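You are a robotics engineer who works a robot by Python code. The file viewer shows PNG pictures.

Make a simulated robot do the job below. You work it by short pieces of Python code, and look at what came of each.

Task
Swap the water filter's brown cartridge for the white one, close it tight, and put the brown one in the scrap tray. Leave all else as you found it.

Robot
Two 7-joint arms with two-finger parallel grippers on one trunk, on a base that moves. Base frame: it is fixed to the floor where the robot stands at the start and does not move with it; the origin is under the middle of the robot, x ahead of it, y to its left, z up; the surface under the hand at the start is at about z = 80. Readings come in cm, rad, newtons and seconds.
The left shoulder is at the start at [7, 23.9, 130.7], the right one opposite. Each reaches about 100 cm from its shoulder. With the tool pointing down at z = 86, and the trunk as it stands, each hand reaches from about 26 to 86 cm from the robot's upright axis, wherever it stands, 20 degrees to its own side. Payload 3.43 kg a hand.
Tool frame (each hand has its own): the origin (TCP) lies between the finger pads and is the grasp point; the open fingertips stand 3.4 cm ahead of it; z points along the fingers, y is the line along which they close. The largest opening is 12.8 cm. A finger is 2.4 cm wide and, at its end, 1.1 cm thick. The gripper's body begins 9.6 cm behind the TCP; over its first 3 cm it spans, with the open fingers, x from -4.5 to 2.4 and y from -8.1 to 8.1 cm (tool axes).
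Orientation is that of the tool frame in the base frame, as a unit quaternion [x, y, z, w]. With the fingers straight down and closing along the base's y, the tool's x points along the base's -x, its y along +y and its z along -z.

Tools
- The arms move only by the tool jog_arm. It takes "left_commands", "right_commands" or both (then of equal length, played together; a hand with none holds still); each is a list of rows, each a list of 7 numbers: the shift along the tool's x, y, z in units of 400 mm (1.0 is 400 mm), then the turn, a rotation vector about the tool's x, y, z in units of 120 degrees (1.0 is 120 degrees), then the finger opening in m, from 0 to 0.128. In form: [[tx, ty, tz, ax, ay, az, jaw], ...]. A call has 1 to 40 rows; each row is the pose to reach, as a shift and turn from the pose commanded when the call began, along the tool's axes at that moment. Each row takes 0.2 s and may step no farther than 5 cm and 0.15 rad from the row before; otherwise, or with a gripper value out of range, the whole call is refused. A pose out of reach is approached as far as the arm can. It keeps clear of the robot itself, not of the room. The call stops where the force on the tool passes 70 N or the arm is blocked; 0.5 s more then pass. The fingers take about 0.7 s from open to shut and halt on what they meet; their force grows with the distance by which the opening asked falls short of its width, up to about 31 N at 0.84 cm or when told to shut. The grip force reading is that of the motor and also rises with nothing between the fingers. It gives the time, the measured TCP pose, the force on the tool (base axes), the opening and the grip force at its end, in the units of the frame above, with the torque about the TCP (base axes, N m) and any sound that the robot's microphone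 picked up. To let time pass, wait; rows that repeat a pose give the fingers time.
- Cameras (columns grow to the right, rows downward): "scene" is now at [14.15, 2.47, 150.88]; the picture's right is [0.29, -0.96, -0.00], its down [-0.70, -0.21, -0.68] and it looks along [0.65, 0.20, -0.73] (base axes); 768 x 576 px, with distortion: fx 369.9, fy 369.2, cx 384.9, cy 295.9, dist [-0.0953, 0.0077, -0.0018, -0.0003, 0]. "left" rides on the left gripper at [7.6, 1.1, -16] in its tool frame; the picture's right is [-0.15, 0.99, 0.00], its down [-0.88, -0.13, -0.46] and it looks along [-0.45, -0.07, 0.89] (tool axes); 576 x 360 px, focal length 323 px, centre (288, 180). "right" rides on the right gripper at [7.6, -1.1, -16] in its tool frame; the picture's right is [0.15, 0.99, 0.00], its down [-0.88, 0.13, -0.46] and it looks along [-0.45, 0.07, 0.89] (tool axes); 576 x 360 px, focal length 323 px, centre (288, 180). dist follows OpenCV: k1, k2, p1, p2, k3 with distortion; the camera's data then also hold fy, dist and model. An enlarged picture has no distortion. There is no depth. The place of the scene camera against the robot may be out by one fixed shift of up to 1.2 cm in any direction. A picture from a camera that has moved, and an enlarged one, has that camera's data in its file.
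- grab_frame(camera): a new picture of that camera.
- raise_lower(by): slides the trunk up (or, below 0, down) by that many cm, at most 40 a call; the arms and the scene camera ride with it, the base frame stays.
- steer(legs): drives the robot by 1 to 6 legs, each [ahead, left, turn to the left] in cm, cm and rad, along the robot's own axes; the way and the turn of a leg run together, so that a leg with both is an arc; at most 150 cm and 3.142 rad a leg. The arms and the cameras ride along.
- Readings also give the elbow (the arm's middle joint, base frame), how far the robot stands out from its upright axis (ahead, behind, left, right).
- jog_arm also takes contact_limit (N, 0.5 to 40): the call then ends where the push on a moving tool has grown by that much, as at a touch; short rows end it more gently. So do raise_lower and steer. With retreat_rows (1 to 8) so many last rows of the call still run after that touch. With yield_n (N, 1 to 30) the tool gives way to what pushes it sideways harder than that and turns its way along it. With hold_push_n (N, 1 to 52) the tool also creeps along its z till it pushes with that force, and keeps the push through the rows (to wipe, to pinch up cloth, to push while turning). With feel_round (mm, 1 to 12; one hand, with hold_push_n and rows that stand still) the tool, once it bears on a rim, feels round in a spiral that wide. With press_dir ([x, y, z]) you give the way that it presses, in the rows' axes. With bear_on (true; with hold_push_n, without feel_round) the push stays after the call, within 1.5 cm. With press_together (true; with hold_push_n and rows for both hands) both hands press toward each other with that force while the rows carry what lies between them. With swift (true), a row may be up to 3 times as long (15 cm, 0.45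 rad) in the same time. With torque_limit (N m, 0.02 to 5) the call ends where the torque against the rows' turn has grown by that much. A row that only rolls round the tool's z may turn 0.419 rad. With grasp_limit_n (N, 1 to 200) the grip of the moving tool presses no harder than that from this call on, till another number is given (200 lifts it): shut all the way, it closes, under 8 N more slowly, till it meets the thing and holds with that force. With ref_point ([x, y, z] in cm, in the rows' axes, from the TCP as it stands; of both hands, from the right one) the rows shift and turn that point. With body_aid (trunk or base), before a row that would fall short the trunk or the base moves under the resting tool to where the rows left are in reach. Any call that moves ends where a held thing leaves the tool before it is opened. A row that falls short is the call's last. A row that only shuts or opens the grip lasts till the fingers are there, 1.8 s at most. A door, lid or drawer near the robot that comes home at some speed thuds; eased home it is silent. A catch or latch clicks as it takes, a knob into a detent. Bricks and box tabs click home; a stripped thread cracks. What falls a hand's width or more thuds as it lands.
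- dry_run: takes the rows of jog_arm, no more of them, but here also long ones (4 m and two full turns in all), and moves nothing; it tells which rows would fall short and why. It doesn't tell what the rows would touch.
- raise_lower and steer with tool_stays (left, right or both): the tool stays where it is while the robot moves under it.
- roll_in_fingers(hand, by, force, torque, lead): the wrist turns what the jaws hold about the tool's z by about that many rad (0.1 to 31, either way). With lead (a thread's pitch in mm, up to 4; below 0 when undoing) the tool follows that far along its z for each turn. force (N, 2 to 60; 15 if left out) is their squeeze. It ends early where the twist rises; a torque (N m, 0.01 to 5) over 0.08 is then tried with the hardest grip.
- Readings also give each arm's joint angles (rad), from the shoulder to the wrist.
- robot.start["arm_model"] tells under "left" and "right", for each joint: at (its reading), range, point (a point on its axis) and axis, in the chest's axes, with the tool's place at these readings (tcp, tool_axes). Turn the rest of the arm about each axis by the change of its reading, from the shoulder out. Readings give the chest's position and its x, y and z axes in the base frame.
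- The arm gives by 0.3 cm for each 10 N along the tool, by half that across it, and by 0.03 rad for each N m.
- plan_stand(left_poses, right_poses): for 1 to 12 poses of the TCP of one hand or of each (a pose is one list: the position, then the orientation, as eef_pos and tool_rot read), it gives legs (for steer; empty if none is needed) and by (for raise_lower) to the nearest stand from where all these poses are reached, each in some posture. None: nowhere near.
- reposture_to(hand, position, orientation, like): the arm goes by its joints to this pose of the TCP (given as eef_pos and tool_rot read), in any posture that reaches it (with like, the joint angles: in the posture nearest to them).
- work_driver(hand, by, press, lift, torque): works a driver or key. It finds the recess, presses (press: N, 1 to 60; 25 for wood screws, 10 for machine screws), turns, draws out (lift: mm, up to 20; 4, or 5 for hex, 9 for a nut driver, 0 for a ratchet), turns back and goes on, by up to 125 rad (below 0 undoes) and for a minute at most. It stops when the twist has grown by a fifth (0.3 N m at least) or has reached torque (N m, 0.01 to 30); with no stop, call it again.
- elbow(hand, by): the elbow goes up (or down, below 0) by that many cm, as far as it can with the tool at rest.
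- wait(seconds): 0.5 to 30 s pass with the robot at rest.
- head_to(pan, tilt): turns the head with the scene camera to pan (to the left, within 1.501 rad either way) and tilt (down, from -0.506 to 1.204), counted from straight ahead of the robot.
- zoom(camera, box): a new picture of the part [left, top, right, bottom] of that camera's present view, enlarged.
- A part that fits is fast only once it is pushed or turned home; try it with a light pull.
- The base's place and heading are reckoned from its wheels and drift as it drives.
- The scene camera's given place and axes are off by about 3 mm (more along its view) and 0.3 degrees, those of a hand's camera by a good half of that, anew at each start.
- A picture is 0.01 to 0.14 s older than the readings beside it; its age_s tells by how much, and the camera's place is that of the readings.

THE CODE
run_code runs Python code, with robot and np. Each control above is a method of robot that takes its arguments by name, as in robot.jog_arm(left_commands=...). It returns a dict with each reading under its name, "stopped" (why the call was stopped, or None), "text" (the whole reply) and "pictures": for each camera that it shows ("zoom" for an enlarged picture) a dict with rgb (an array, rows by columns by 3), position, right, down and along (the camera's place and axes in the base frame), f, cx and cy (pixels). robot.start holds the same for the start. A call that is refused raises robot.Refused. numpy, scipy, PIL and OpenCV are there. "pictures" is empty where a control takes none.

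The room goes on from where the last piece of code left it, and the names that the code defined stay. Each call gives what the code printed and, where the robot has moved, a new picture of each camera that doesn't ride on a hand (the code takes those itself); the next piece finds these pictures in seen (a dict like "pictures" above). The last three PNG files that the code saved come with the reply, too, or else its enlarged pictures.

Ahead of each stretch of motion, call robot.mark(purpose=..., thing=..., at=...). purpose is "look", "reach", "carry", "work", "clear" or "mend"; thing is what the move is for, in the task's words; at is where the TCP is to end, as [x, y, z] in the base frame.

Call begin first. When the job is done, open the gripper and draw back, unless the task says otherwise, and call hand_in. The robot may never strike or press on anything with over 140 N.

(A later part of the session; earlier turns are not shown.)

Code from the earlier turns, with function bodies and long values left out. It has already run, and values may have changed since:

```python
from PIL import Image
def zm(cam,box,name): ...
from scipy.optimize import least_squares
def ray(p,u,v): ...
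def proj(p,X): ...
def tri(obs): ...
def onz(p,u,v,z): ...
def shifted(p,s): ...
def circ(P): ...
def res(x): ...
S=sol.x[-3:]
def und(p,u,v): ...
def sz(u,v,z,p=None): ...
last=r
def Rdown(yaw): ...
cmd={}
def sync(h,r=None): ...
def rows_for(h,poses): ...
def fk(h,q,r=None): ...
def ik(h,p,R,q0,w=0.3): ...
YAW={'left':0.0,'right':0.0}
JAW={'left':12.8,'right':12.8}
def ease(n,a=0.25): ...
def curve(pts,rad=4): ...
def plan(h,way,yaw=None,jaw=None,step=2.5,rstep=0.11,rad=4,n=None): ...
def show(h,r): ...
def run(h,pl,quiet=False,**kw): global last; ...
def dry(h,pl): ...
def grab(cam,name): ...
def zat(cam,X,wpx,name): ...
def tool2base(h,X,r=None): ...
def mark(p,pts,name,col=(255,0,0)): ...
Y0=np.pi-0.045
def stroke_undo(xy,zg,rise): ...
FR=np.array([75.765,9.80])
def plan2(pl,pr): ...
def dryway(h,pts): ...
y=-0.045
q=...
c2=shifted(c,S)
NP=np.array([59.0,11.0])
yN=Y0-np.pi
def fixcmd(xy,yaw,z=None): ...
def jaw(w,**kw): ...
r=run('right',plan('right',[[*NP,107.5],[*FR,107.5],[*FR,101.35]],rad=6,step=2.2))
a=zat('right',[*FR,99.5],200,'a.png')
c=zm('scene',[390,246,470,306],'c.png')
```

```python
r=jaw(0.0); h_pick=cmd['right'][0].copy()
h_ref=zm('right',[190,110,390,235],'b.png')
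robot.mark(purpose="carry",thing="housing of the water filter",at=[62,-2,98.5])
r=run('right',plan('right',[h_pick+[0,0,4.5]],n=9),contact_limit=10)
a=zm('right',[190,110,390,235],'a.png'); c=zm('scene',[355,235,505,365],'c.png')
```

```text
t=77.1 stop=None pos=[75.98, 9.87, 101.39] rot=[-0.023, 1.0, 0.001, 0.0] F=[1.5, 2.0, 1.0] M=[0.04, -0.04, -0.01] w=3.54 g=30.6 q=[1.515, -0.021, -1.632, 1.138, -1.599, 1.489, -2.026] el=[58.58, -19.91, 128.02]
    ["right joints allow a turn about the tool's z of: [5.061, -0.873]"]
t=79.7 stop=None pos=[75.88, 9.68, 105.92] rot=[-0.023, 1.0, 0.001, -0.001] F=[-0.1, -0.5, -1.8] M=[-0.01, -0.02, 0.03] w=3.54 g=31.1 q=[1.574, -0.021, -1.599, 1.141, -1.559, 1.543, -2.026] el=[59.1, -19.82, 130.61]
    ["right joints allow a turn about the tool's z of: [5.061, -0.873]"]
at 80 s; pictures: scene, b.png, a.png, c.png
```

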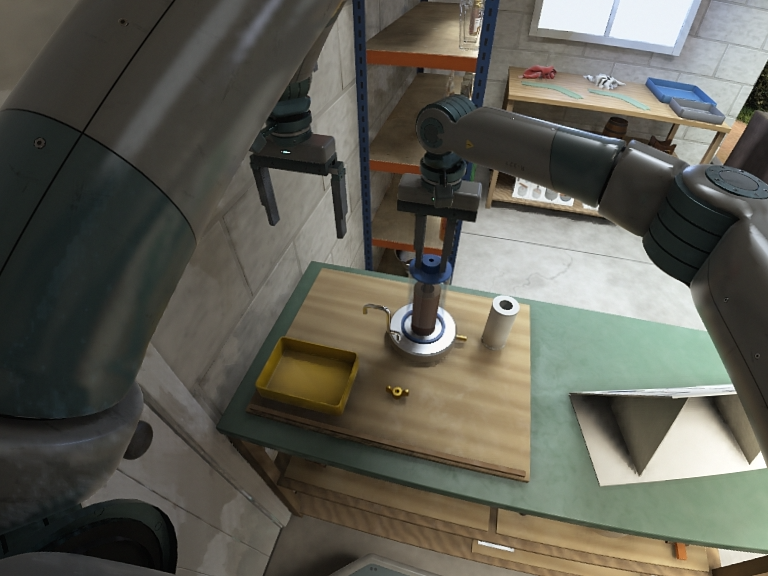

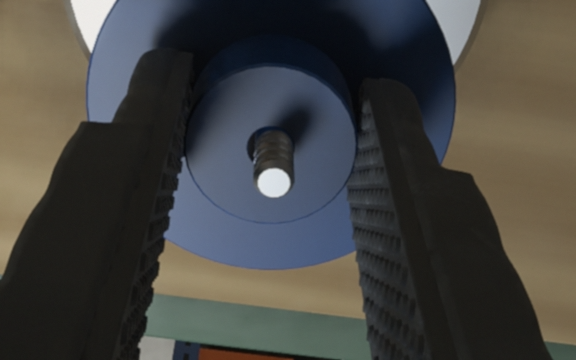

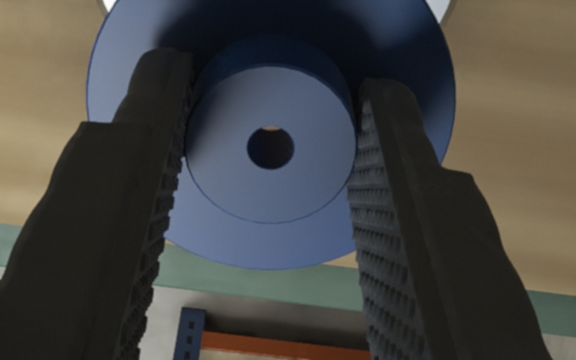

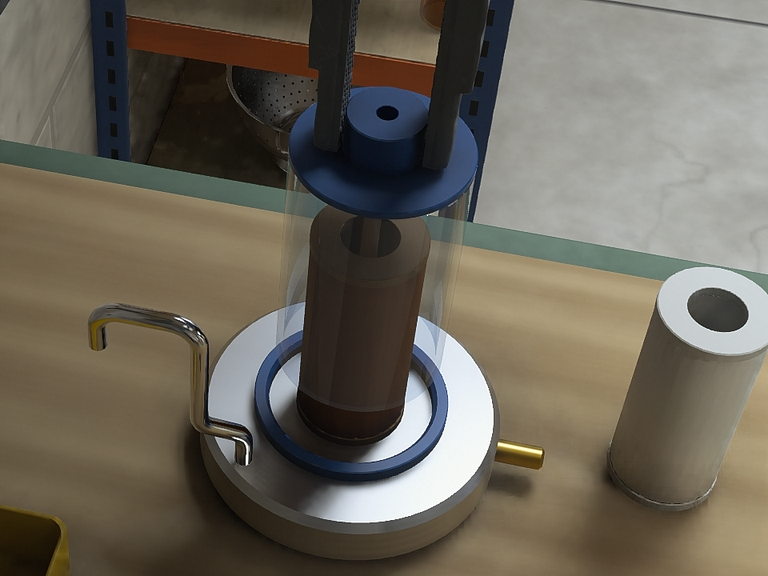

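```python
HP=np.array([63.0,-3.0])
r=run('right',plan('right',[[*FR,123.5],[*HP,122],[*HP,99.8]],rad=4,step=2.2))
r=run('right',plan('right',[[*HP,97.7]],n=10),contact_limit=3)
a=zm('right',[190,110,390,235],'a.png'); c=zm('scene',[370,255,490,365],'c.png'); b=zm('left',[0,70,200,195],'b.png')
```

```text
t=85.1 stop=None pos=[63.02, -2.98, 99.97] rot=[-0.023, 1.0, 0.001, -0.001] F=[0.1, -0.2, -2.8] M=[-0.01, -0.01, 0.0] w=3.54 g=31.2 q=[1.471, 0.365, -1.632, 1.862, -1.691, 1.503, -1.684] el=[57.03, -36.26, 126.39]
    ["right joints allow a turn about the tool's z of: [4.712, -1.222]"]
t=87.3 stop=stopped in row 9 (right hand): the force on the tool changed by as much as was asked; the commanded pose now lies on the row's line, as far along as the tool got pos=[62.99, -3.03, 98.4] rot=[-0.023, 1.0, 0.001, -0.001] F=[-1.0, -1.1, 0.1] M=[-0.03, -0.01, 0.05] w=3.54 g=30.9 q=[1.449, 0.365, -1.646, 1.857, -1.717, 1.487, -1.686] el=[56.63, -36.42, 125.66]
    ["right joints allow a turn about the tool's z of: [4.887, -1.222]", "stopped in row 9 (right hand): the force on the tool changed by as much as was asked; the commanded pose now lies on the row's line, as far along as the tool got"]
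at 87 s; pictures: scene, a.png, c.png, b.png
```

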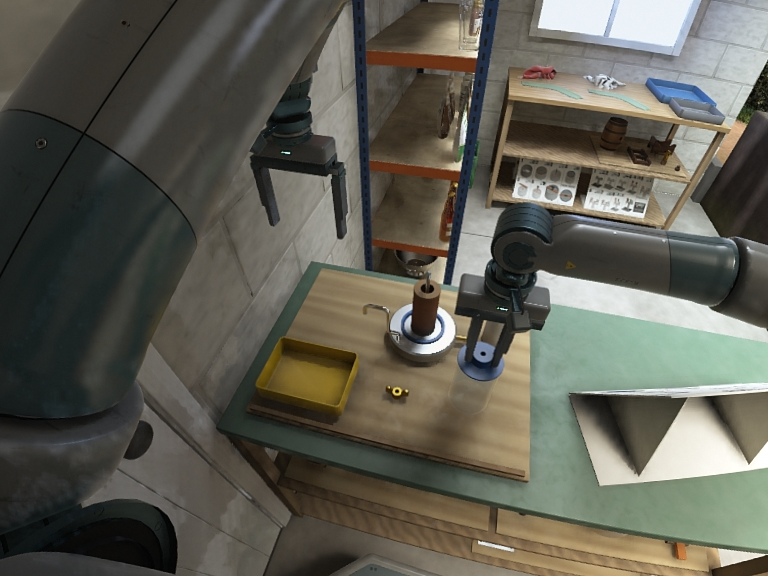

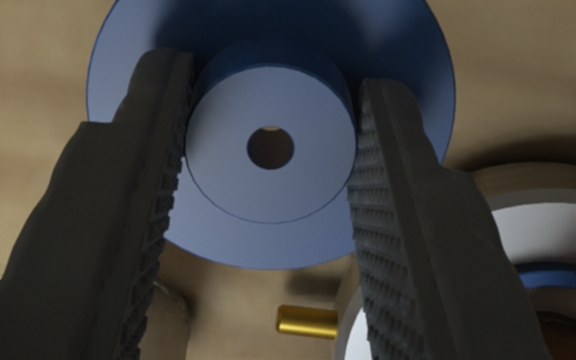

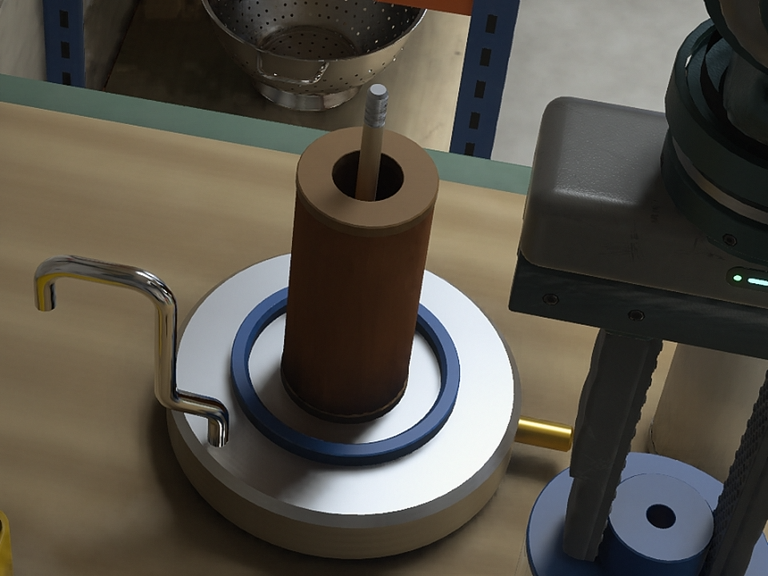

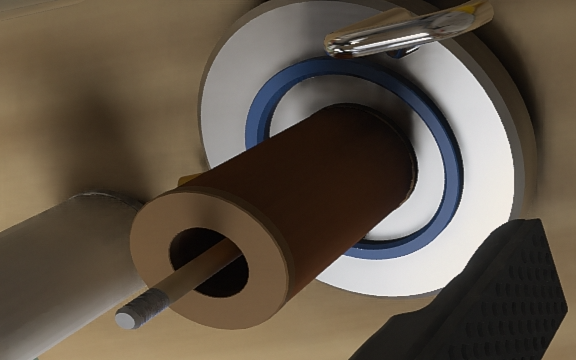

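```python
print(tri([(shifted(c,S),368,176),(b,209,261)]),tri([(shifted(c,S),378,90),(b,125,321)]))
brown_ref=c; brown_refL=b
fixcmd(HP,yN,98.42)
robot.mark(purpose="clear",thing="housing of the water filter",at=[63,-3,98.4])
jaw(5.6)
robot.mark(purpose="reach",thing="brown cartridge",at=[75.77,9.83,95.5])
p,y,j=plan('right',[[*HP,107.5],[75.77,9.83,107.5],[75.77,9.83,95.5]],rad=5,step=2.2,jaw=7.6)
p=[(a_,b_,min(7.6,5.6+0.35*(i+1))) for i,(a_,b_,_) in enumerate(p)]
r=run('right',(p,y,j))
a=zm('right',[160,100,420,262],'a.png'); c=zm('scene',[385,255,475,322],'c.png')
```

```text
(array([75.77,  9.93, 96.54]), [array([-0.06,  0.04, -0.05]), array([ 0.06, -0.04,  0.05])]) (array([ 75.84,   9.93, 101.14]), [array([-0.05,  0.03, -0.05]), array([ 0.05, -0.03,  0.05])])
t=88.5 stop=None pos=[63.04, -2.83, 98.42] rot=[-0.023, 1.0, 0.001, -0.001] F=[0.5, -0.3, 0.6] M=[0.01, -0.01, 0.02] w=5.64 g=0.1 q=[1.449, 0.361, -1.644, 1.852, -1.716, 1.489, -1.688] el=[57.02, -36.04, 125.56]
    ["right joints allow a turn about the tool's z of: [4.887, -1.222]"]
t=93.1 stop=None pos=[75.88, 9.83, 95.35] rot=[-0.023, 1.0, 0.002, 0.0] F=[-0.6, 0.6, 0.5] M=[0.02, -0.03, -0.02] w=7.64 g=0.0 q=[1.417, -0.037, -1.641, 1.086, -1.679, 1.436, -2.056] el=[58.54, -19.15, 123.8]
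    ["right joints allow a turn about the tool's z of: [5.061, -0.873]"]
at 93 s; pictures: scene, a.png, c.png
```

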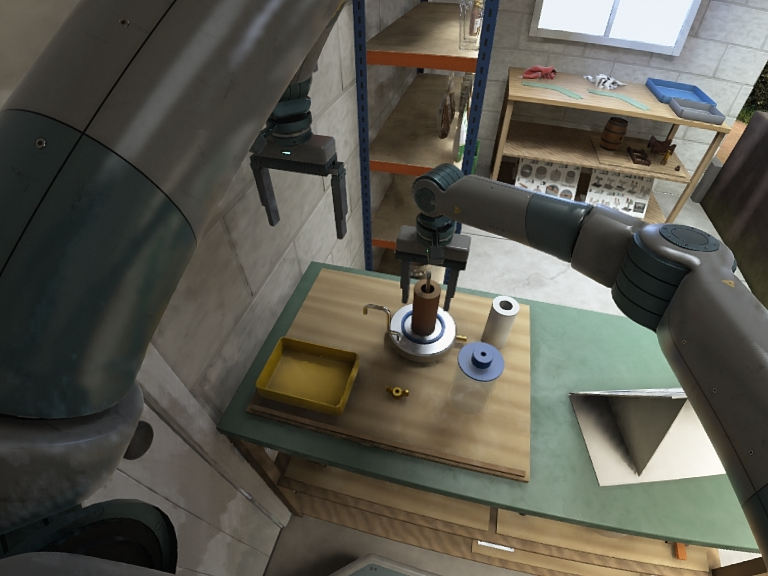

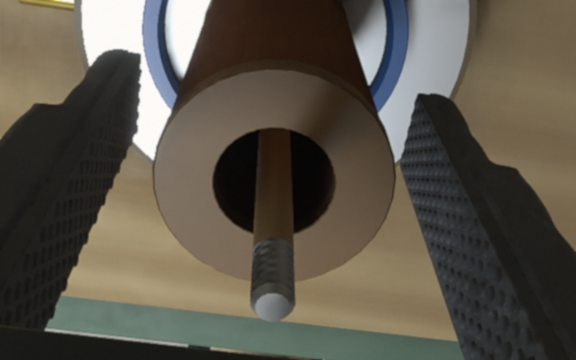

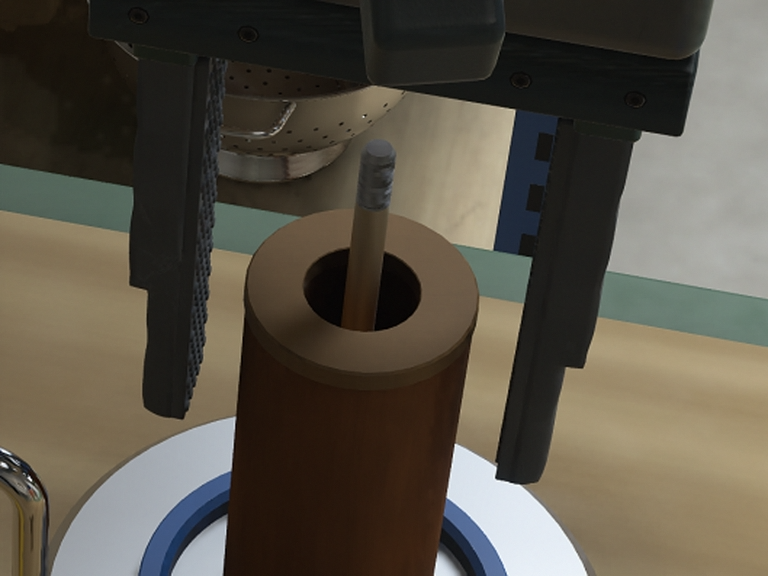

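```python
r=jaw(0.0); b_pick=cmd['right'][0].copy()
b_ref=zm('right',[160,100,420,262],'b.png')
robot.mark(purpose="carry",thing="brown cartridge",at=[56.7,28,92.9])
r=run('right',plan('right',[b_pick+[0,0,3.5]],n=7),contact_limit=12)
c=zm('scene',[370,255,490,365],'c.png')
TP=np.array([56.7,28.0])
pl=plan('right',[[*b_pick[:2],117.5],[58,13,115],[*TP,104],[*TP,94.3]],rad=4,step=2.2); dry('right',pl)
for p_,_,_ in pl[0]: print(p_.round(1),end=' ')
```

```text
t=94.0 stop=None pos=[75.89, 9.81, 95.38] rot=[-0.021, 1.0, 0.002, -0.001] F=[-0.5, -0.6, 0.7] M=[0.08, 0.01, 0.02] w=5.57 g=31.1 q=[1.419, -0.037, -1.639, 1.082, -1.677, 1.438, -2.053] el=[58.67, -18.88, 124.12]
    ["right joints allow a turn about the tool's z of: [5.061, -0.873]"]
t=96.2 stop=None pos=[75.78, 9.89, 99.04] rot=[-0.021, 1.0, 0.001, -0.002] F=[-0.5, 0.5, -0.9] M=[0.01, 0.0, -0.01] w=5.57 g=31.3 q=[1.466, -0.028, -1.616, 1.117, -1.648, 1.482, -2.035] el=[58.38, -19.41, 126.36]
    ["right joints allow a turn about the tool's z of: [5.061, -0.873]"]
every row is in reach
[75.8  9.8 99.4] [ 75.8   9.8 100.2] [ 75.8   9.8 101.3] [ 75.8   9.8 102.9] [ 75.8   9.8 104.7] [ 75.8   9.8 107. ] [ 75.8   9.8 109.6] [ 75.8   9.8 112.3] [ 75.6   9.9 115. ] [ 73.8  10.2 116.9] [ 71.2  10.6 116.9] [ 68.6  11.1 116.5] [ 65.9  11.6 116.1] [ 63.3  12.1 115.7] [ 60.7  12.6 115.3] [ 58.6  13.9 114.3] [ 57.8  16.  112.8] [ 57.6  18.1 111.2] [ 57.4  20.3 109.6] [ 57.2  22.5 108. ] [ 57.   24.6 106.5] [ 56.8  26.6 104.6] [ 56.7  27.7 102.3] [ 56.7  28.  100. ] [56.7 28.  98.1] [56.7 28.  96.6] [56.7 28.  95.5] [56.7 28.  94.7] [56.7 28.  94.3]
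at 96 s; pictures: scene, b.png, c.png
```

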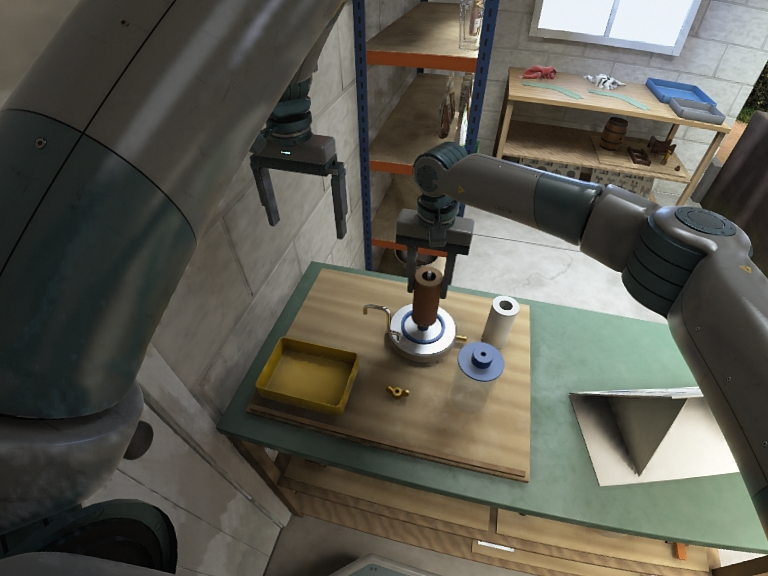

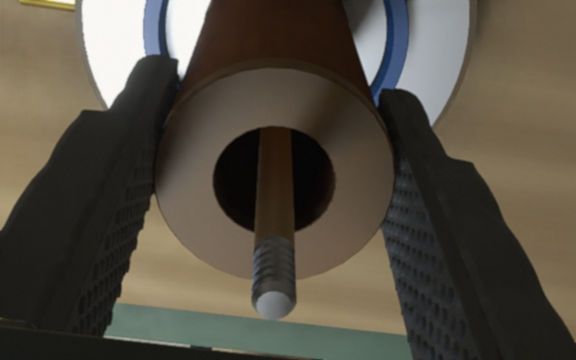

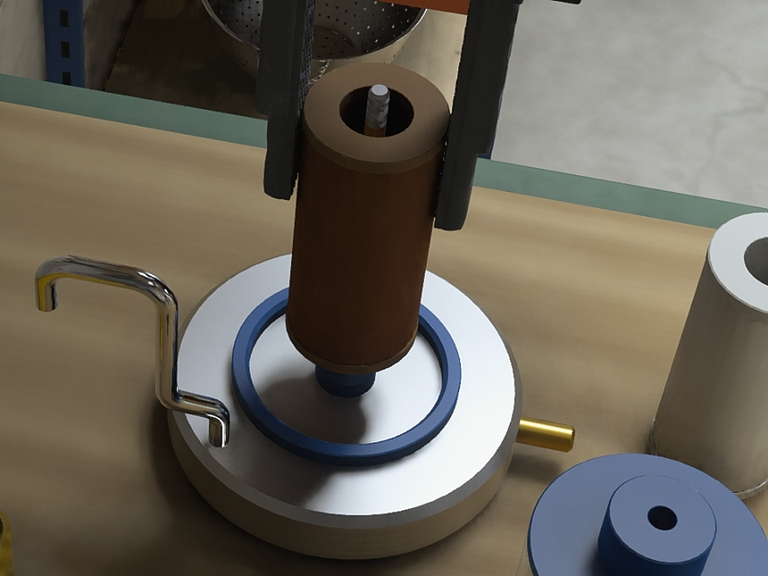

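```python
nz=zat('scene',[*NP,82],48,'b.png')
r=run('right',pl)
r=run('right',plan('right',[[*TP,92.0]],n=10),contact_limit=3)
a=grab('right','a.png'); c=zm('scene',[240,300,400,420],'c.png')
```

```text
t=102.3 stop=None pos=[56.81, 28.13, 94.5] rot=[-0.021, 1.0, 0.001, -0.002] F=[0.1, 0.5, -0.2] M=[0.01, -0.02, 0.04] w=5.57 g=30.9 q=[1.401, -0.374, -1.733, 1.208, -1.686, 1.417, -1.583] el=[54.07, -5.27, 123.57]
    ["right joints allow a turn about the tool's z of: [4.538, -1.396]"]
t=104.5 stop=stopped in row 8 (right hand): the force on the tool changed by as much as was asked; the commanded pose now lies on the row's line, as far along as the tool got pos=[56.82, 28.16, 92.78] rot=[-0.021, 1.0, 0.001, -0.002] F=[0.3, -0.5, -1.2] M=[-0.02, 0.0, -0.02] w=5.57 g=30.7 q=[1.379, -0.377, -1.752, 1.19, -1.698, 1.4, -1.59] el=[53.91, -5.05, 123.02]
    ["right joints allow a turn about the tool's z of: [4.712, -1.396]", "stopped in row 8 (right hand): the force on the tool changed by as much as was asked; the commanded pose now lies on the row's line, as far along as the tool got"]
at 104 s; pictures: scene, b.png, a.png, c.png
```

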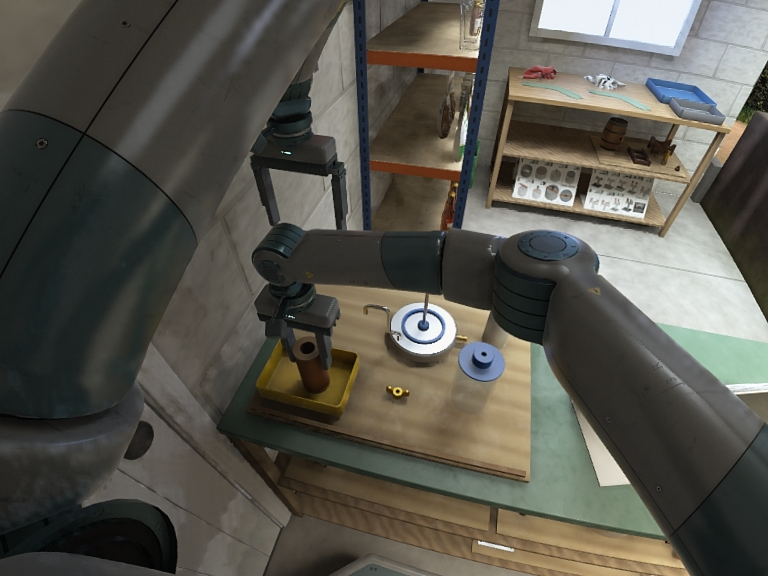

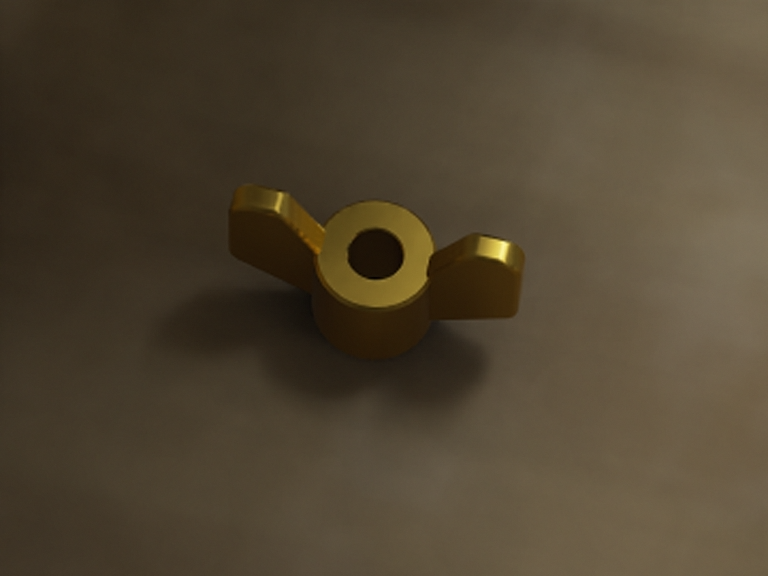

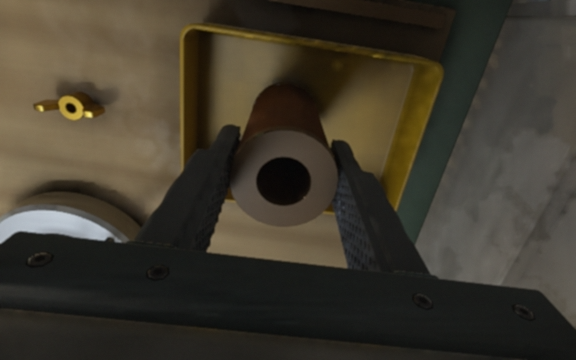

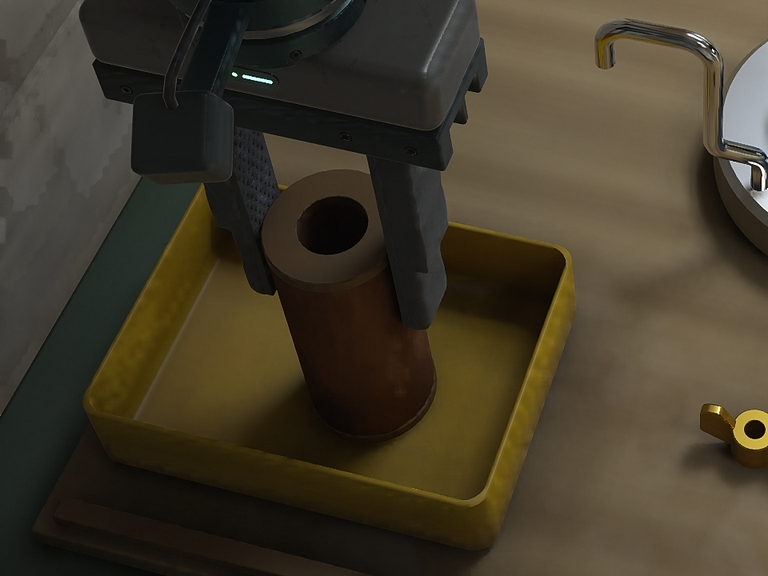

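```python
fixcmd(TP,yN,92.78)
robot.mark(purpose="clear",thing="brown cartridge",at=[56.7,28,92.8])
jaw(7.6)
WP=np.array([78.84,-6.58])
robot.mark(purpose="reach",thing="white cartridge",at=[78.84,-6.58,92.55])
r=run('right',plan('right',[[*TP,103],[60,10,105.5],[*WP,104.5],[*WP,98]],rad=4.5,step=2.4))
a=zm('right',[160,60,420,222],'a.png'); c=zat('scene',[*WP,94],80,'c.png'); b=zm('scene',[385,265,465,360],'b.png')
print(proj(a,[*WP,93.55]), proj(b_ref,[75.77,9.83,96.5]))
```

```text
t=105.3 stop=None pos=[56.86, 28.09, 92.93] rot=[-0.02, 1.0, 0.001, 0.001] F=[0.5, 1.0, 0.4] M=[0.02, -0.02, 0.0] w=7.57 g=0.1 q=[1.381, -0.375, -1.754, 1.197, -1.703, 1.398, -1.585] el=[53.72, -5.4, 122.94]
    ["right joints allow a turn about the tool's z of: [4.712, -1.396]"]
t=110.7 stop=None pos=[78.81, -6.63, 98.15] rot=[-0.02, 1.0, 0.001, 0.002] F=[0.5, 0.1, -0.5] M=[0.01, 0.02, -0.01] w=7.57 g=0.1 q=[1.475, 0.295, -1.646, 1.304, -1.637, 1.44, -2.169] el=[57.56, -33.48, 126.53]
    ["right joints allow a turn about the tool's z of: [5.236, -0.698]"]
[[283.43154521 186.13049017]] [[282.82011566 176.24074041]]
at 111 s; pictures: scene, a.png, c.png, b.png
```

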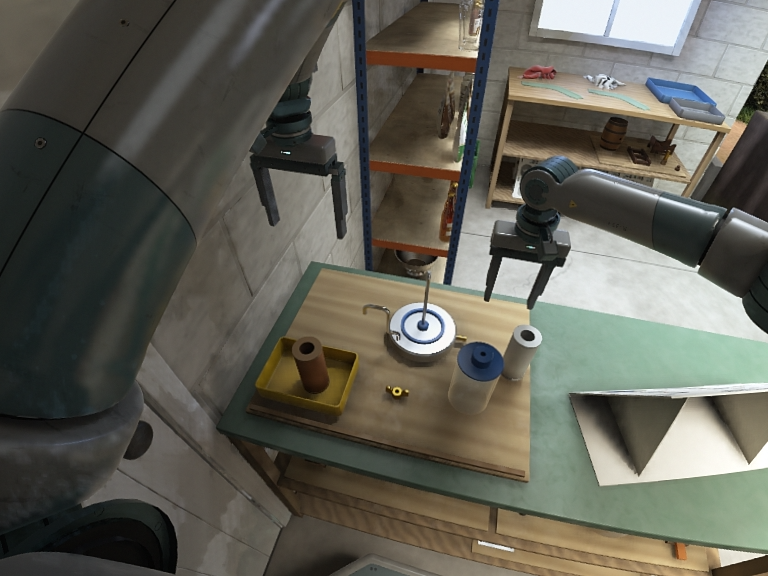

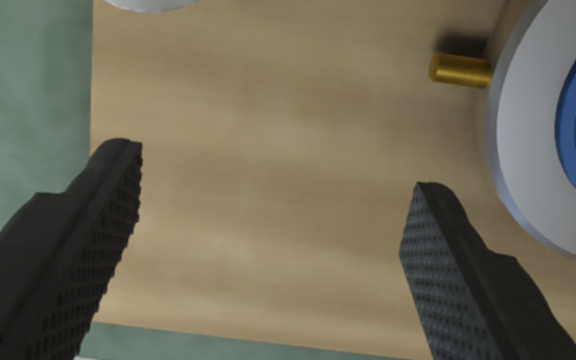

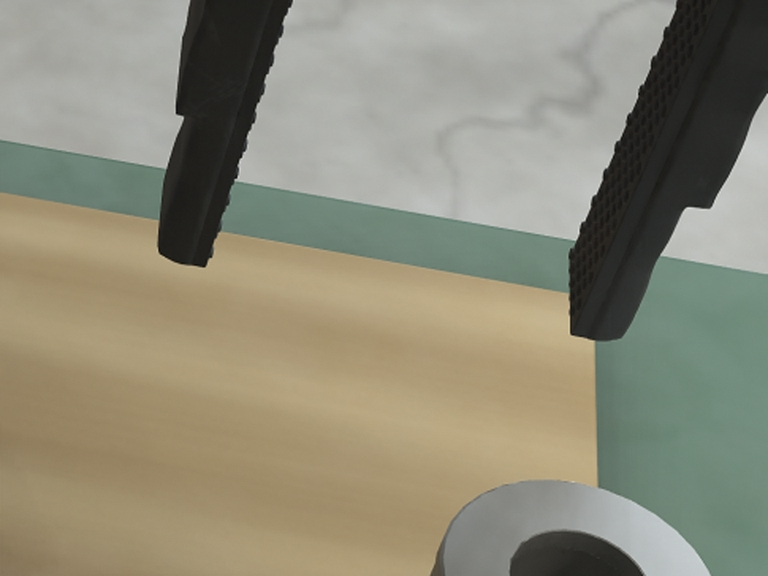

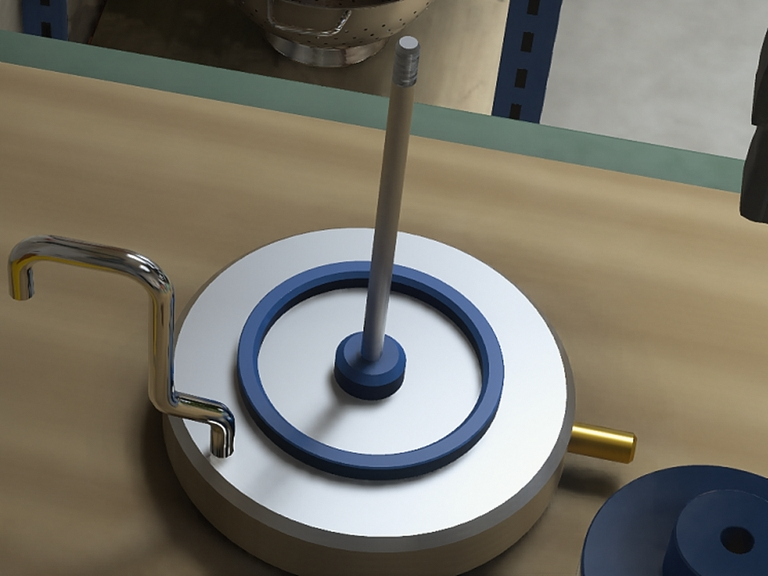

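```python
print(last['text'])
g=grab('right','a.png')
wR=zm('right',[170,0,300,81],'b.png')
wS=zm('scene',[440,310,570,420],'c.png')
```

```text
clock: 110.7
left_eef_pos: [73.13, 33.24, 111.8]
left_tool_rot: [0.002, 1.0, 0.0, 0.0]
left_force: [-0.5, -0.7, 1.2]
left_moment: [-0.02, 0.0, 0.0]
left_grip_width: 12.8
left_grasp_force: 0.0
left_joint angles: [2.224, -0.258, 2.531, 1.637, 0.819, 0.923, 2.344]
left_elbow: [50.76, 14.87, 154.11]
right_eef_pos: [78.81, -6.63, 98.15]
right_tool_rot: [-0.02, 1.0, 0.001, 0.002]
right_force: [0.5, 0.1, -0.5]
right_moment: [0.01, 0.02, -0.01]
right_grip_width: 7.57
right_grasp_force: 0.1
right_joint angles: [1.475, 0.295, -1.646, 1.304, -1.637, 1.44, -2.169]
right_elbow: [57.56, -33.48, 126.53]
right joints allow a turn about the tool's z of: [5.236, -0.698]
trunk travel left (down, up): [-78.8, 15.2]
robot x, y, heading: [8.95, 0.1, -0.009]
stands out: [75.0, 29.9, 41.5, 40.8]
chest position: [9.65, 0.06, 130.71]
chest axes: [[1.0, -0.0014, -0.005], [0.0014, 1.0, 0.0], [0.005, 0.0, 1.0]]
head pan, tilt: [0.298, 0.812]
at 111 s; pictures: a.png, b.png, c.png
```

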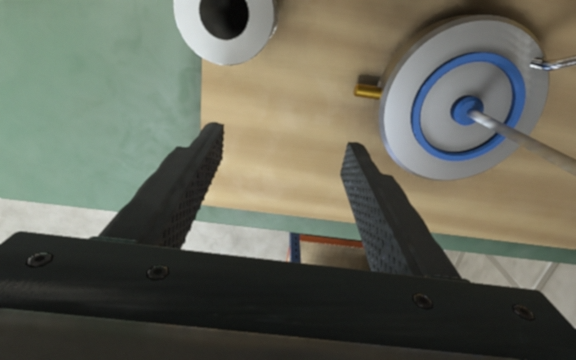

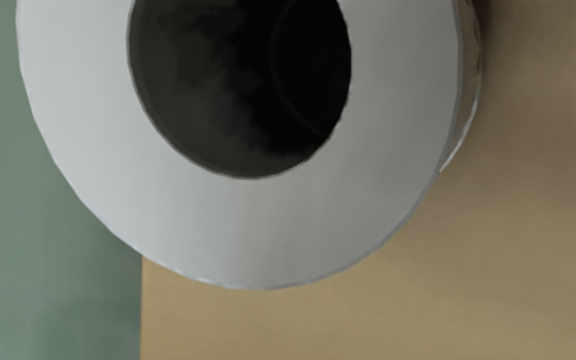

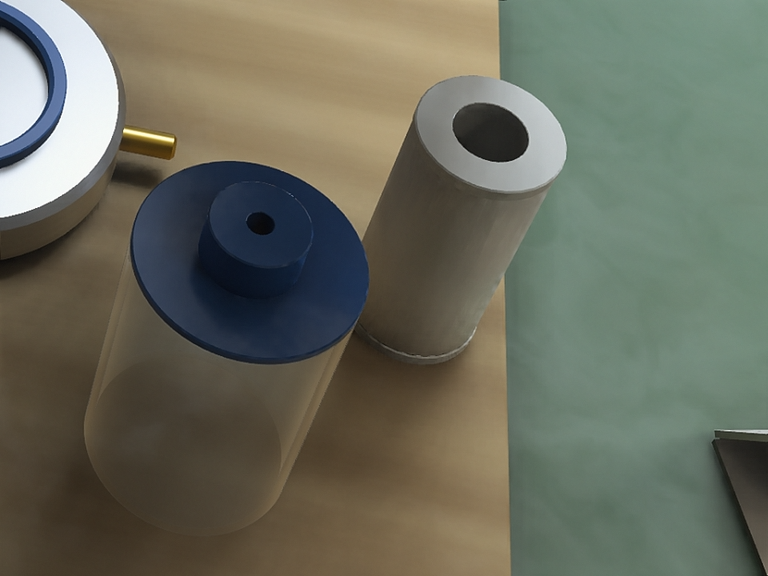

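```python
wSs=shifted(wS,S)
print('white',onz(wSs,491,132,93.55), onz(g,224,12,93.55), tri([(wSs,491,132),(g,224,12)]))
print('white bottom front',onz(wSs,417,365,81.1))
print('housing',onz(wSs,261,223,96.6))
print('brown ref in scene',onz(shifted(brown_ref,S),368,176,96.5),' hand',onz(b_ref,274,180,96.5))
def fitc(p,pts,z):
    X=np.array([onz(p,u,v,z)[:2] for u,v in pts]); s=least_squares(lambda x:np.linalg.norm(X-x[:2],axis=1)-x[2],[*X.mean(0),2]); return s.x.round(2),s.fun.round(2)
print(fitc(wR,[(128,40),(250,179),(351,60),(170,146),(320,146),(134,0),(339,0)],93.55))
print(fitc(b_ref,[(213,180),(335,180),(274,126),(274,234)],96.5))
```

```text
white [ 71.982604   -11.35717328  93.55      ] [ 71.74279305 -11.61477473  93.55      ] (array([ 71.75, -11.43,  93.83]), [array([-0.01, -0.13,  0.02]), array([ 0.01,  0.13, -0.02])])
white bottom front [ 69.11655612 -11.85869067  81.1       ]
housing [62.9344628  -3.06631044 96.6       ]
brown ref in scene [75.92334722  9.89571984 96.5       ]  hand [75.90529703  9.64391762 96.5       ]
(array([ 71.79, -11.6 ,   1.43]), array([-0.01,  0.01, -0.01,  0.02, -0.02, -0.01,  0.02]))
(array([75.96,  9.65,  1.44]), array([ 0.,  0., -0., -0.]))
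at 111 s; pictures: none, as the robot has not moved
```

```python
WP=np.array([71.7,-11.42])
robot.mark(purpose="reach",thing="white cartridge",at=[71.7,-11.42,92.55])
r=run('right',plan('right',[[73.5,-10.2,99.2],[*WP,98]],rad=2,step=1.6))
a=zm('right',[160,60,420,222],'a.png'); c=zat('scene',[*WP,94],80,'c.png')
print(proj(a,[WP[0]+.16,WP[1]-.18,93.55]))
```

```text
t=113.1 stop=None pos=[71.79, -11.48, 98.06] rot=[-0.02, 1.0, 0.001, 0.002] F=[0.4, -0.5, 0.1] M=[-0.02, 0.03, -0.03] w=7.57 g=0.1 q=[1.473, 0.482, -1.66, 1.648, -1.674, 1.436, -2.009] el=[54.99, -40.79, 126.55]
    ["right joints allow a turn about the tool's z of: [5.061, -0.873]"]
[[275.77506688 184.15266154]]
at 113 s; pictures: scene, a.png, c.png
```

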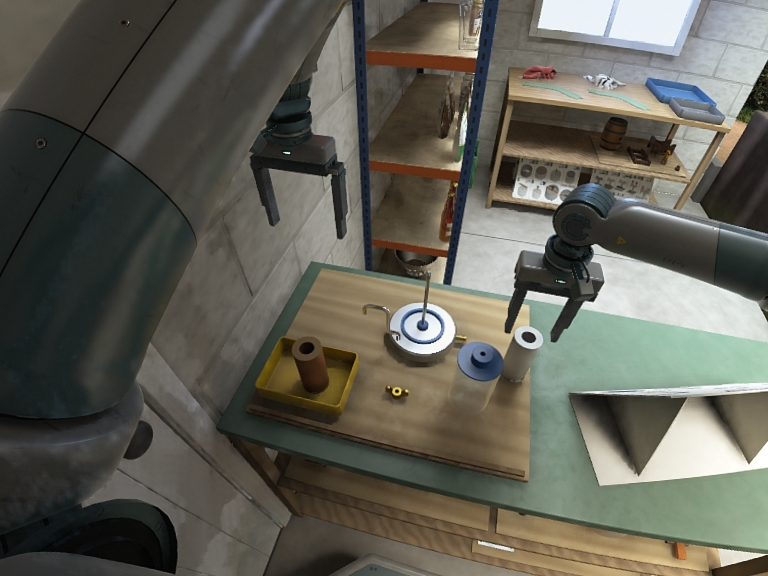

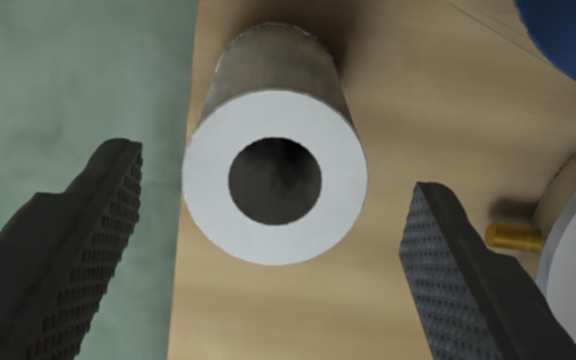

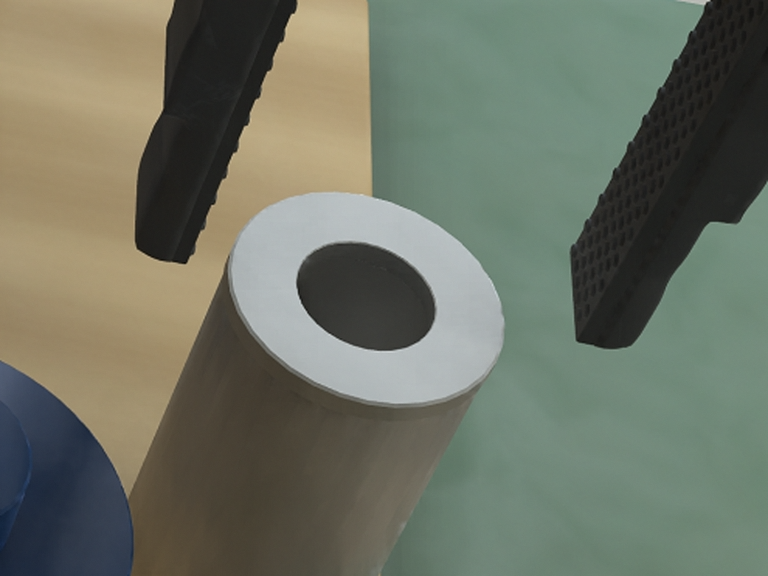

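```python
WP=np.array([71.65,-11.43])
p,y,j=plan('right',[[*WP,92.57]],n=5)
p+=[(p[-1][0],p[-1][1],7.6),(p[-1][0],p[-1][1],0.0)]
r=run('right',(p,y,0.0))
a=zm('right',[160,100,420,262],'a.png'); Image.fromarray(b_ref['rgb']).save('b.png')
```

```text
t=115.4 stop=None pos=[71.82, -11.41, 92.44] rot=[-0.02, 1.0, 0.001, 0.001] F=[-0.1, -1.2, 0.0] M=[-0.05, -0.07, -0.02] w=5.56 g=31.3 q=[1.396, 0.466, -1.691, 1.602, -1.74, 1.372, -2.023] el=[54.71, -40.52, 123.43]
    ["right joints allow a turn about the tool's z of: [5.236, -0.873]"]
at 115 s; pictures: scene, a.png, b.png
```

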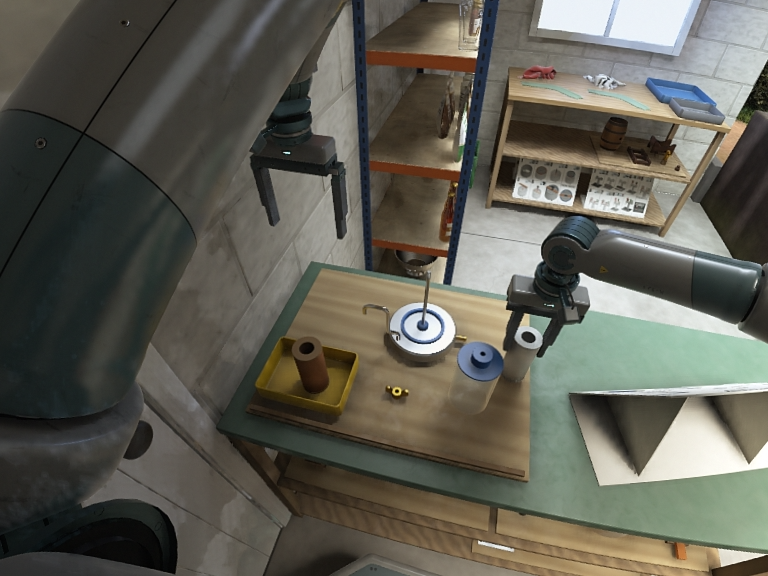

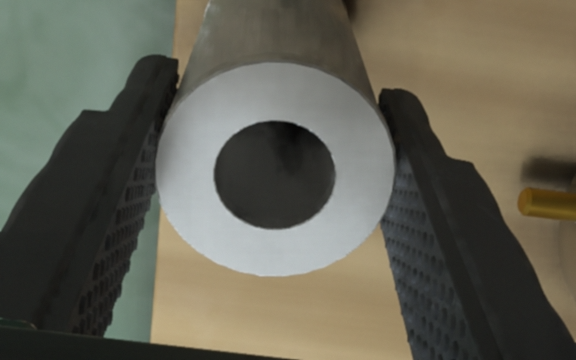

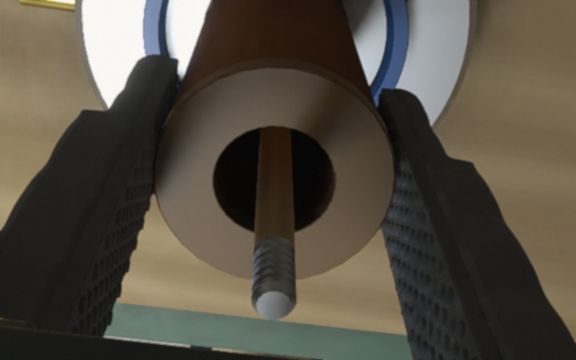

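```python
w_ref=a
FW=np.array([75.88,9.83])
robot.mark(purpose="carry",thing="white cartridge",at=[75.88,9.83,95.5])
r=run('right',plan('right',[[*WP,109],[*FW,118.5],[*FW,114.0]],rad=6,step=2.2))
c=zm('scene',[390,225,470,305],'c.png'); b=zm('left',[0,120,160,220],'b.png'); a=zm('right',[160,100,420,262],'a.png')
print(proj(shifted(c,S),[[75.9,9.93,101.15],[75.9,9.93,102.5]]),proj(b,[[75.9,9.93,101.15],[75.9,9.93,102.5]]))
cir=lambda c_,z,r_:[[c_[0]+r_*np.cos(t),c_[1]+r_*np.sin(t),z] for t in np.linspace(0,6.28,48)]
mark(shifted(c,S),cir([75.9,9.93],102.5,2.82)+[[75.9,9.93,101.15]],'c.png'); mark(b,cir([75.9,9.93],102.5,2.82)+[[75.9,9.93,101.15]],'b.png')
```

```text
t=120.6 stop=None pos=[75.99, 9.86, 113.88] rot=[-0.02, 1.0, 0.002, 0.001] F=[0.0, 0.4, -0.4] M=[-0.01, 0.03, -0.02] w=5.56 g=30.8 q=[1.681, -0.026, -1.552, 1.121, -1.482, 1.627, -2.035] el=[58.55, -19.77, 135.42]
    ["right joints allow a turn about the tool's z of: [5.061, -0.873]"]
[[378.09676921 340.28201836]
 [382.44903154 303.7453021 ]] [[145.45057527 225.13754893]
 [108.15889634 250.61342281]]
at 121 s; pictures: scene, a.png, c.png, b.png
```

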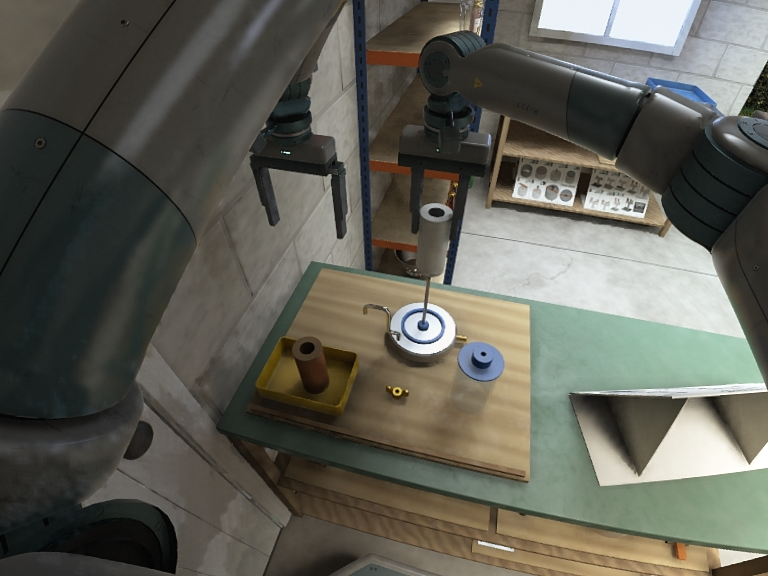

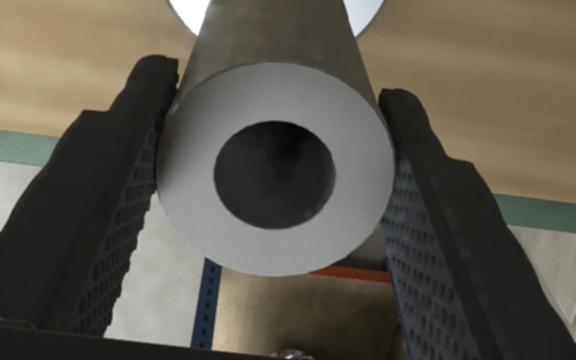

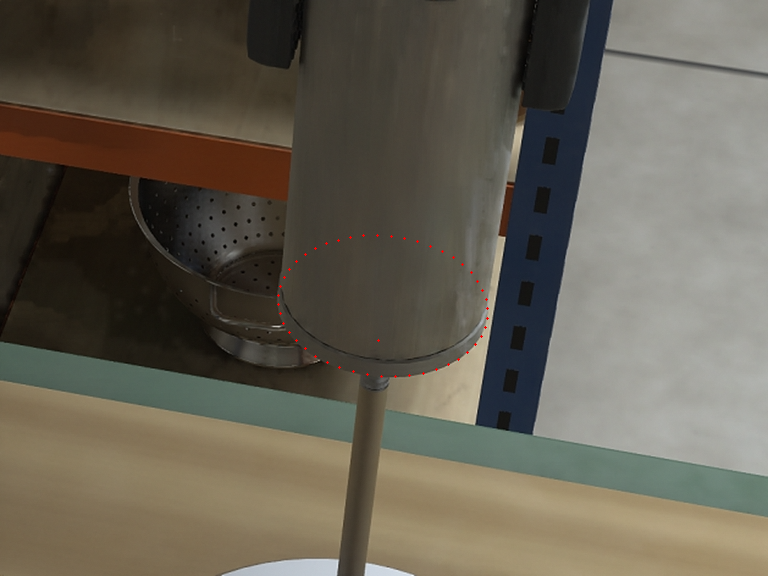

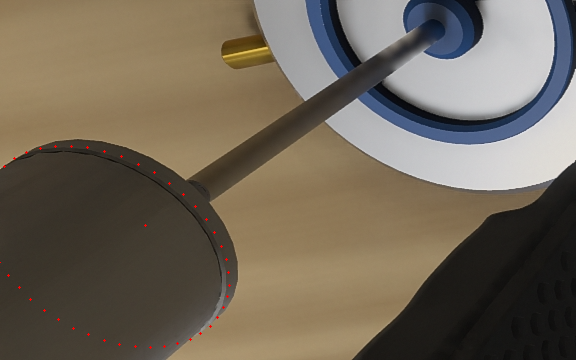

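```python
r=run('right',plan('right',[[*FW,98.2]],step=1.4))
r=run('right',plan('right',[[*FW,94.9]],n=12),contact_limit=6)
c=zm('scene',[370,255,490,365],'c.png'); b=zm('left',[0,70,200,195],'b.png'); a=zm('right',[160,100,420,262],'a.png')
```

```text
t=123.5 stop=None pos=[75.84, 9.72, 98.32] rot=[-0.02, 1.0, 0.002, 0.0] F=[-0.7, -0.7, -1.1] M=[0.01, -0.01, -0.01] w=5.56 g=31.2 q=[1.477, -0.028, -1.662, 1.114, -1.62, 1.443, -2.037] el=[58.44, -19.4, 126.26]
    ["right joints allow a turn about the tool's z of: [5.061, -0.873]"]
t=126.3 stop=stopped in row 12 (right hand): the force on the tool changed by as much as was asked; the commanded pose now lies on the row's line, as far along as the tool got pos=[75.9, 9.92, 95.7] rot=[-0.02, 1.0, 0.001, 0.001] F=[0.0, -1.1, 0.8] M=[-0.03, -0.05, -0.02] w=5.56 g=31.6 q=[1.442, -0.042, -1.681, 1.082, -1.641, 1.414, -2.049] el=[58.47, -18.87, 125.03]
    ["right joints allow a turn about the tool's z of: [5.061, -0.873]", "stopped in row 12 (right hand): the force on the tool changed by as much as was asked; the commanded pose now lies on the row's line, as far along as the tool got"]
at 126 s; pictures: scene, c.png, b.png, a.png
```

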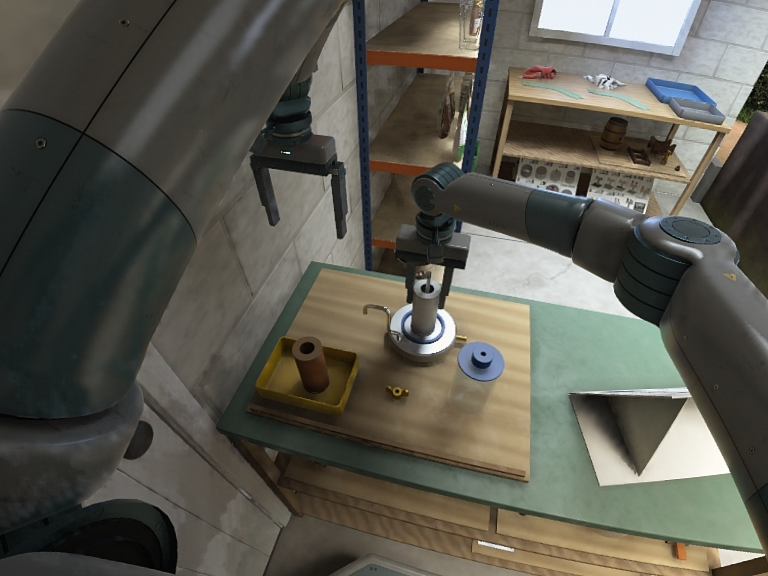

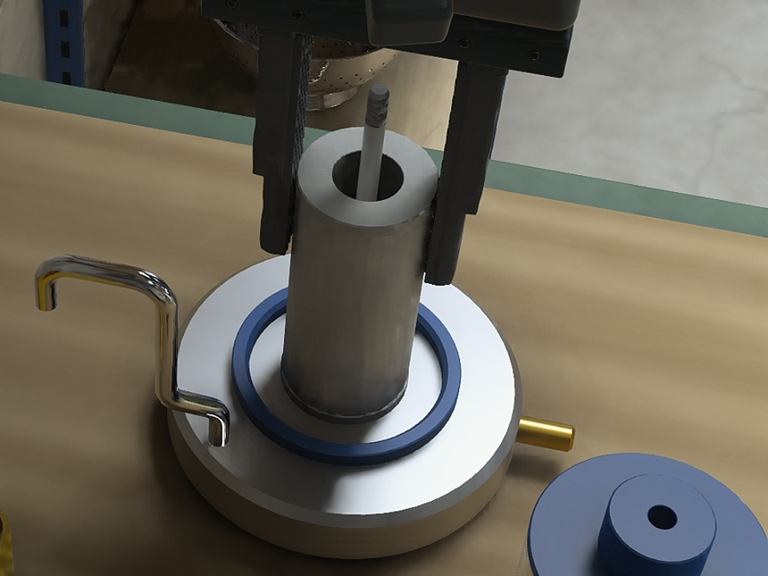

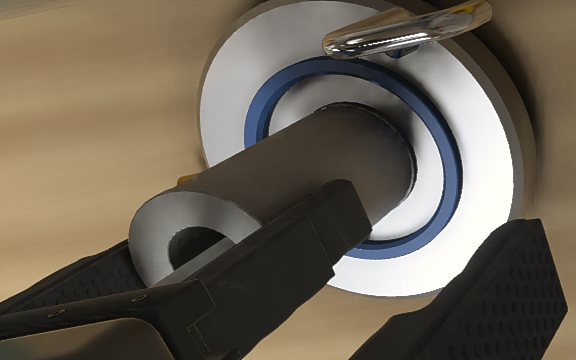

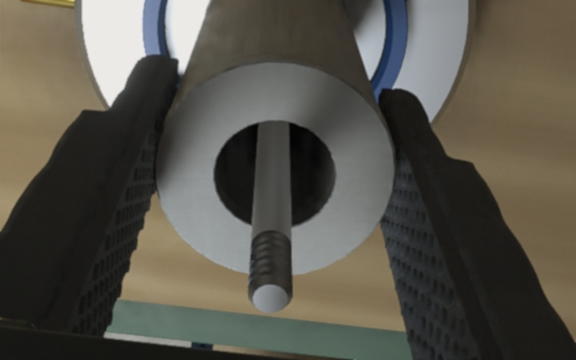

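```python
fixcmd(FW,yN,95.58)
robot.mark(purpose="clear",thing="white cartridge",at=[75.88,9.83,95.6])
jaw(7.4)
robot.mark(purpose="reach",thing="housing of the water filter",at=[63,-3,98.42])
p,y,j=plan('right',[[*FW,107.5],[*HP,107],[*HP,101.2]],rad=5,step=2.2,jaw=5.6)
n=len(p); p=[(a_,b_,float(np.interp(i,[n*0.55,n-2],[7.4,5.6]))) for i,(a_,b_,_) in enumerate(p)]
r=run('right',(p,y,j))
a=zm('right',[190,90,390,215],'a.png'); c=zm('scene',[370,255,490,365],'c.png')
print(proj(a,[HP[0]+.16,HP[1]-.18,96.6]),proj(h_ref,[FR[0]+.16,FR[1]-.18,99.53]))
```

```text
t=126.7 stop=None pos=[75.85, 9.95, 95.67] rot=[-0.02, 1.0, 0.001, 0.0] F=[0.1, 0.2, -0.5] M=[0.0, -0.01, -0.03] w=7.39 g=0.1 q=[1.442, -0.042, -1.681, 1.082, -1.641, 1.414, -2.047] el=[58.47, -18.87, 125.03]
    ["right joints allow a turn about the tool's z of: [5.061, -0.873]"]
t=130.8 stop=None pos=[62.92, -2.94, 101.15] rot=[-0.022, 1.0, 0.001, -0.002] F=[-0.4, -1.3, 0.8] M=[0.01, -0.01, 0.02] w=5.54 g=0.0 q=[1.513, 0.367, -1.655, 1.869, -1.653, 1.484, -1.676] el=[57.19, -36.29, 128.27]
    ["right joints allow a turn about the tool's z of: [4.712, -1.222]"]
[[276.86936315 162.62786447]] [[273.65217814 146.90627891]]
at 131 s; pictures: scene, a.png, c.png
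```

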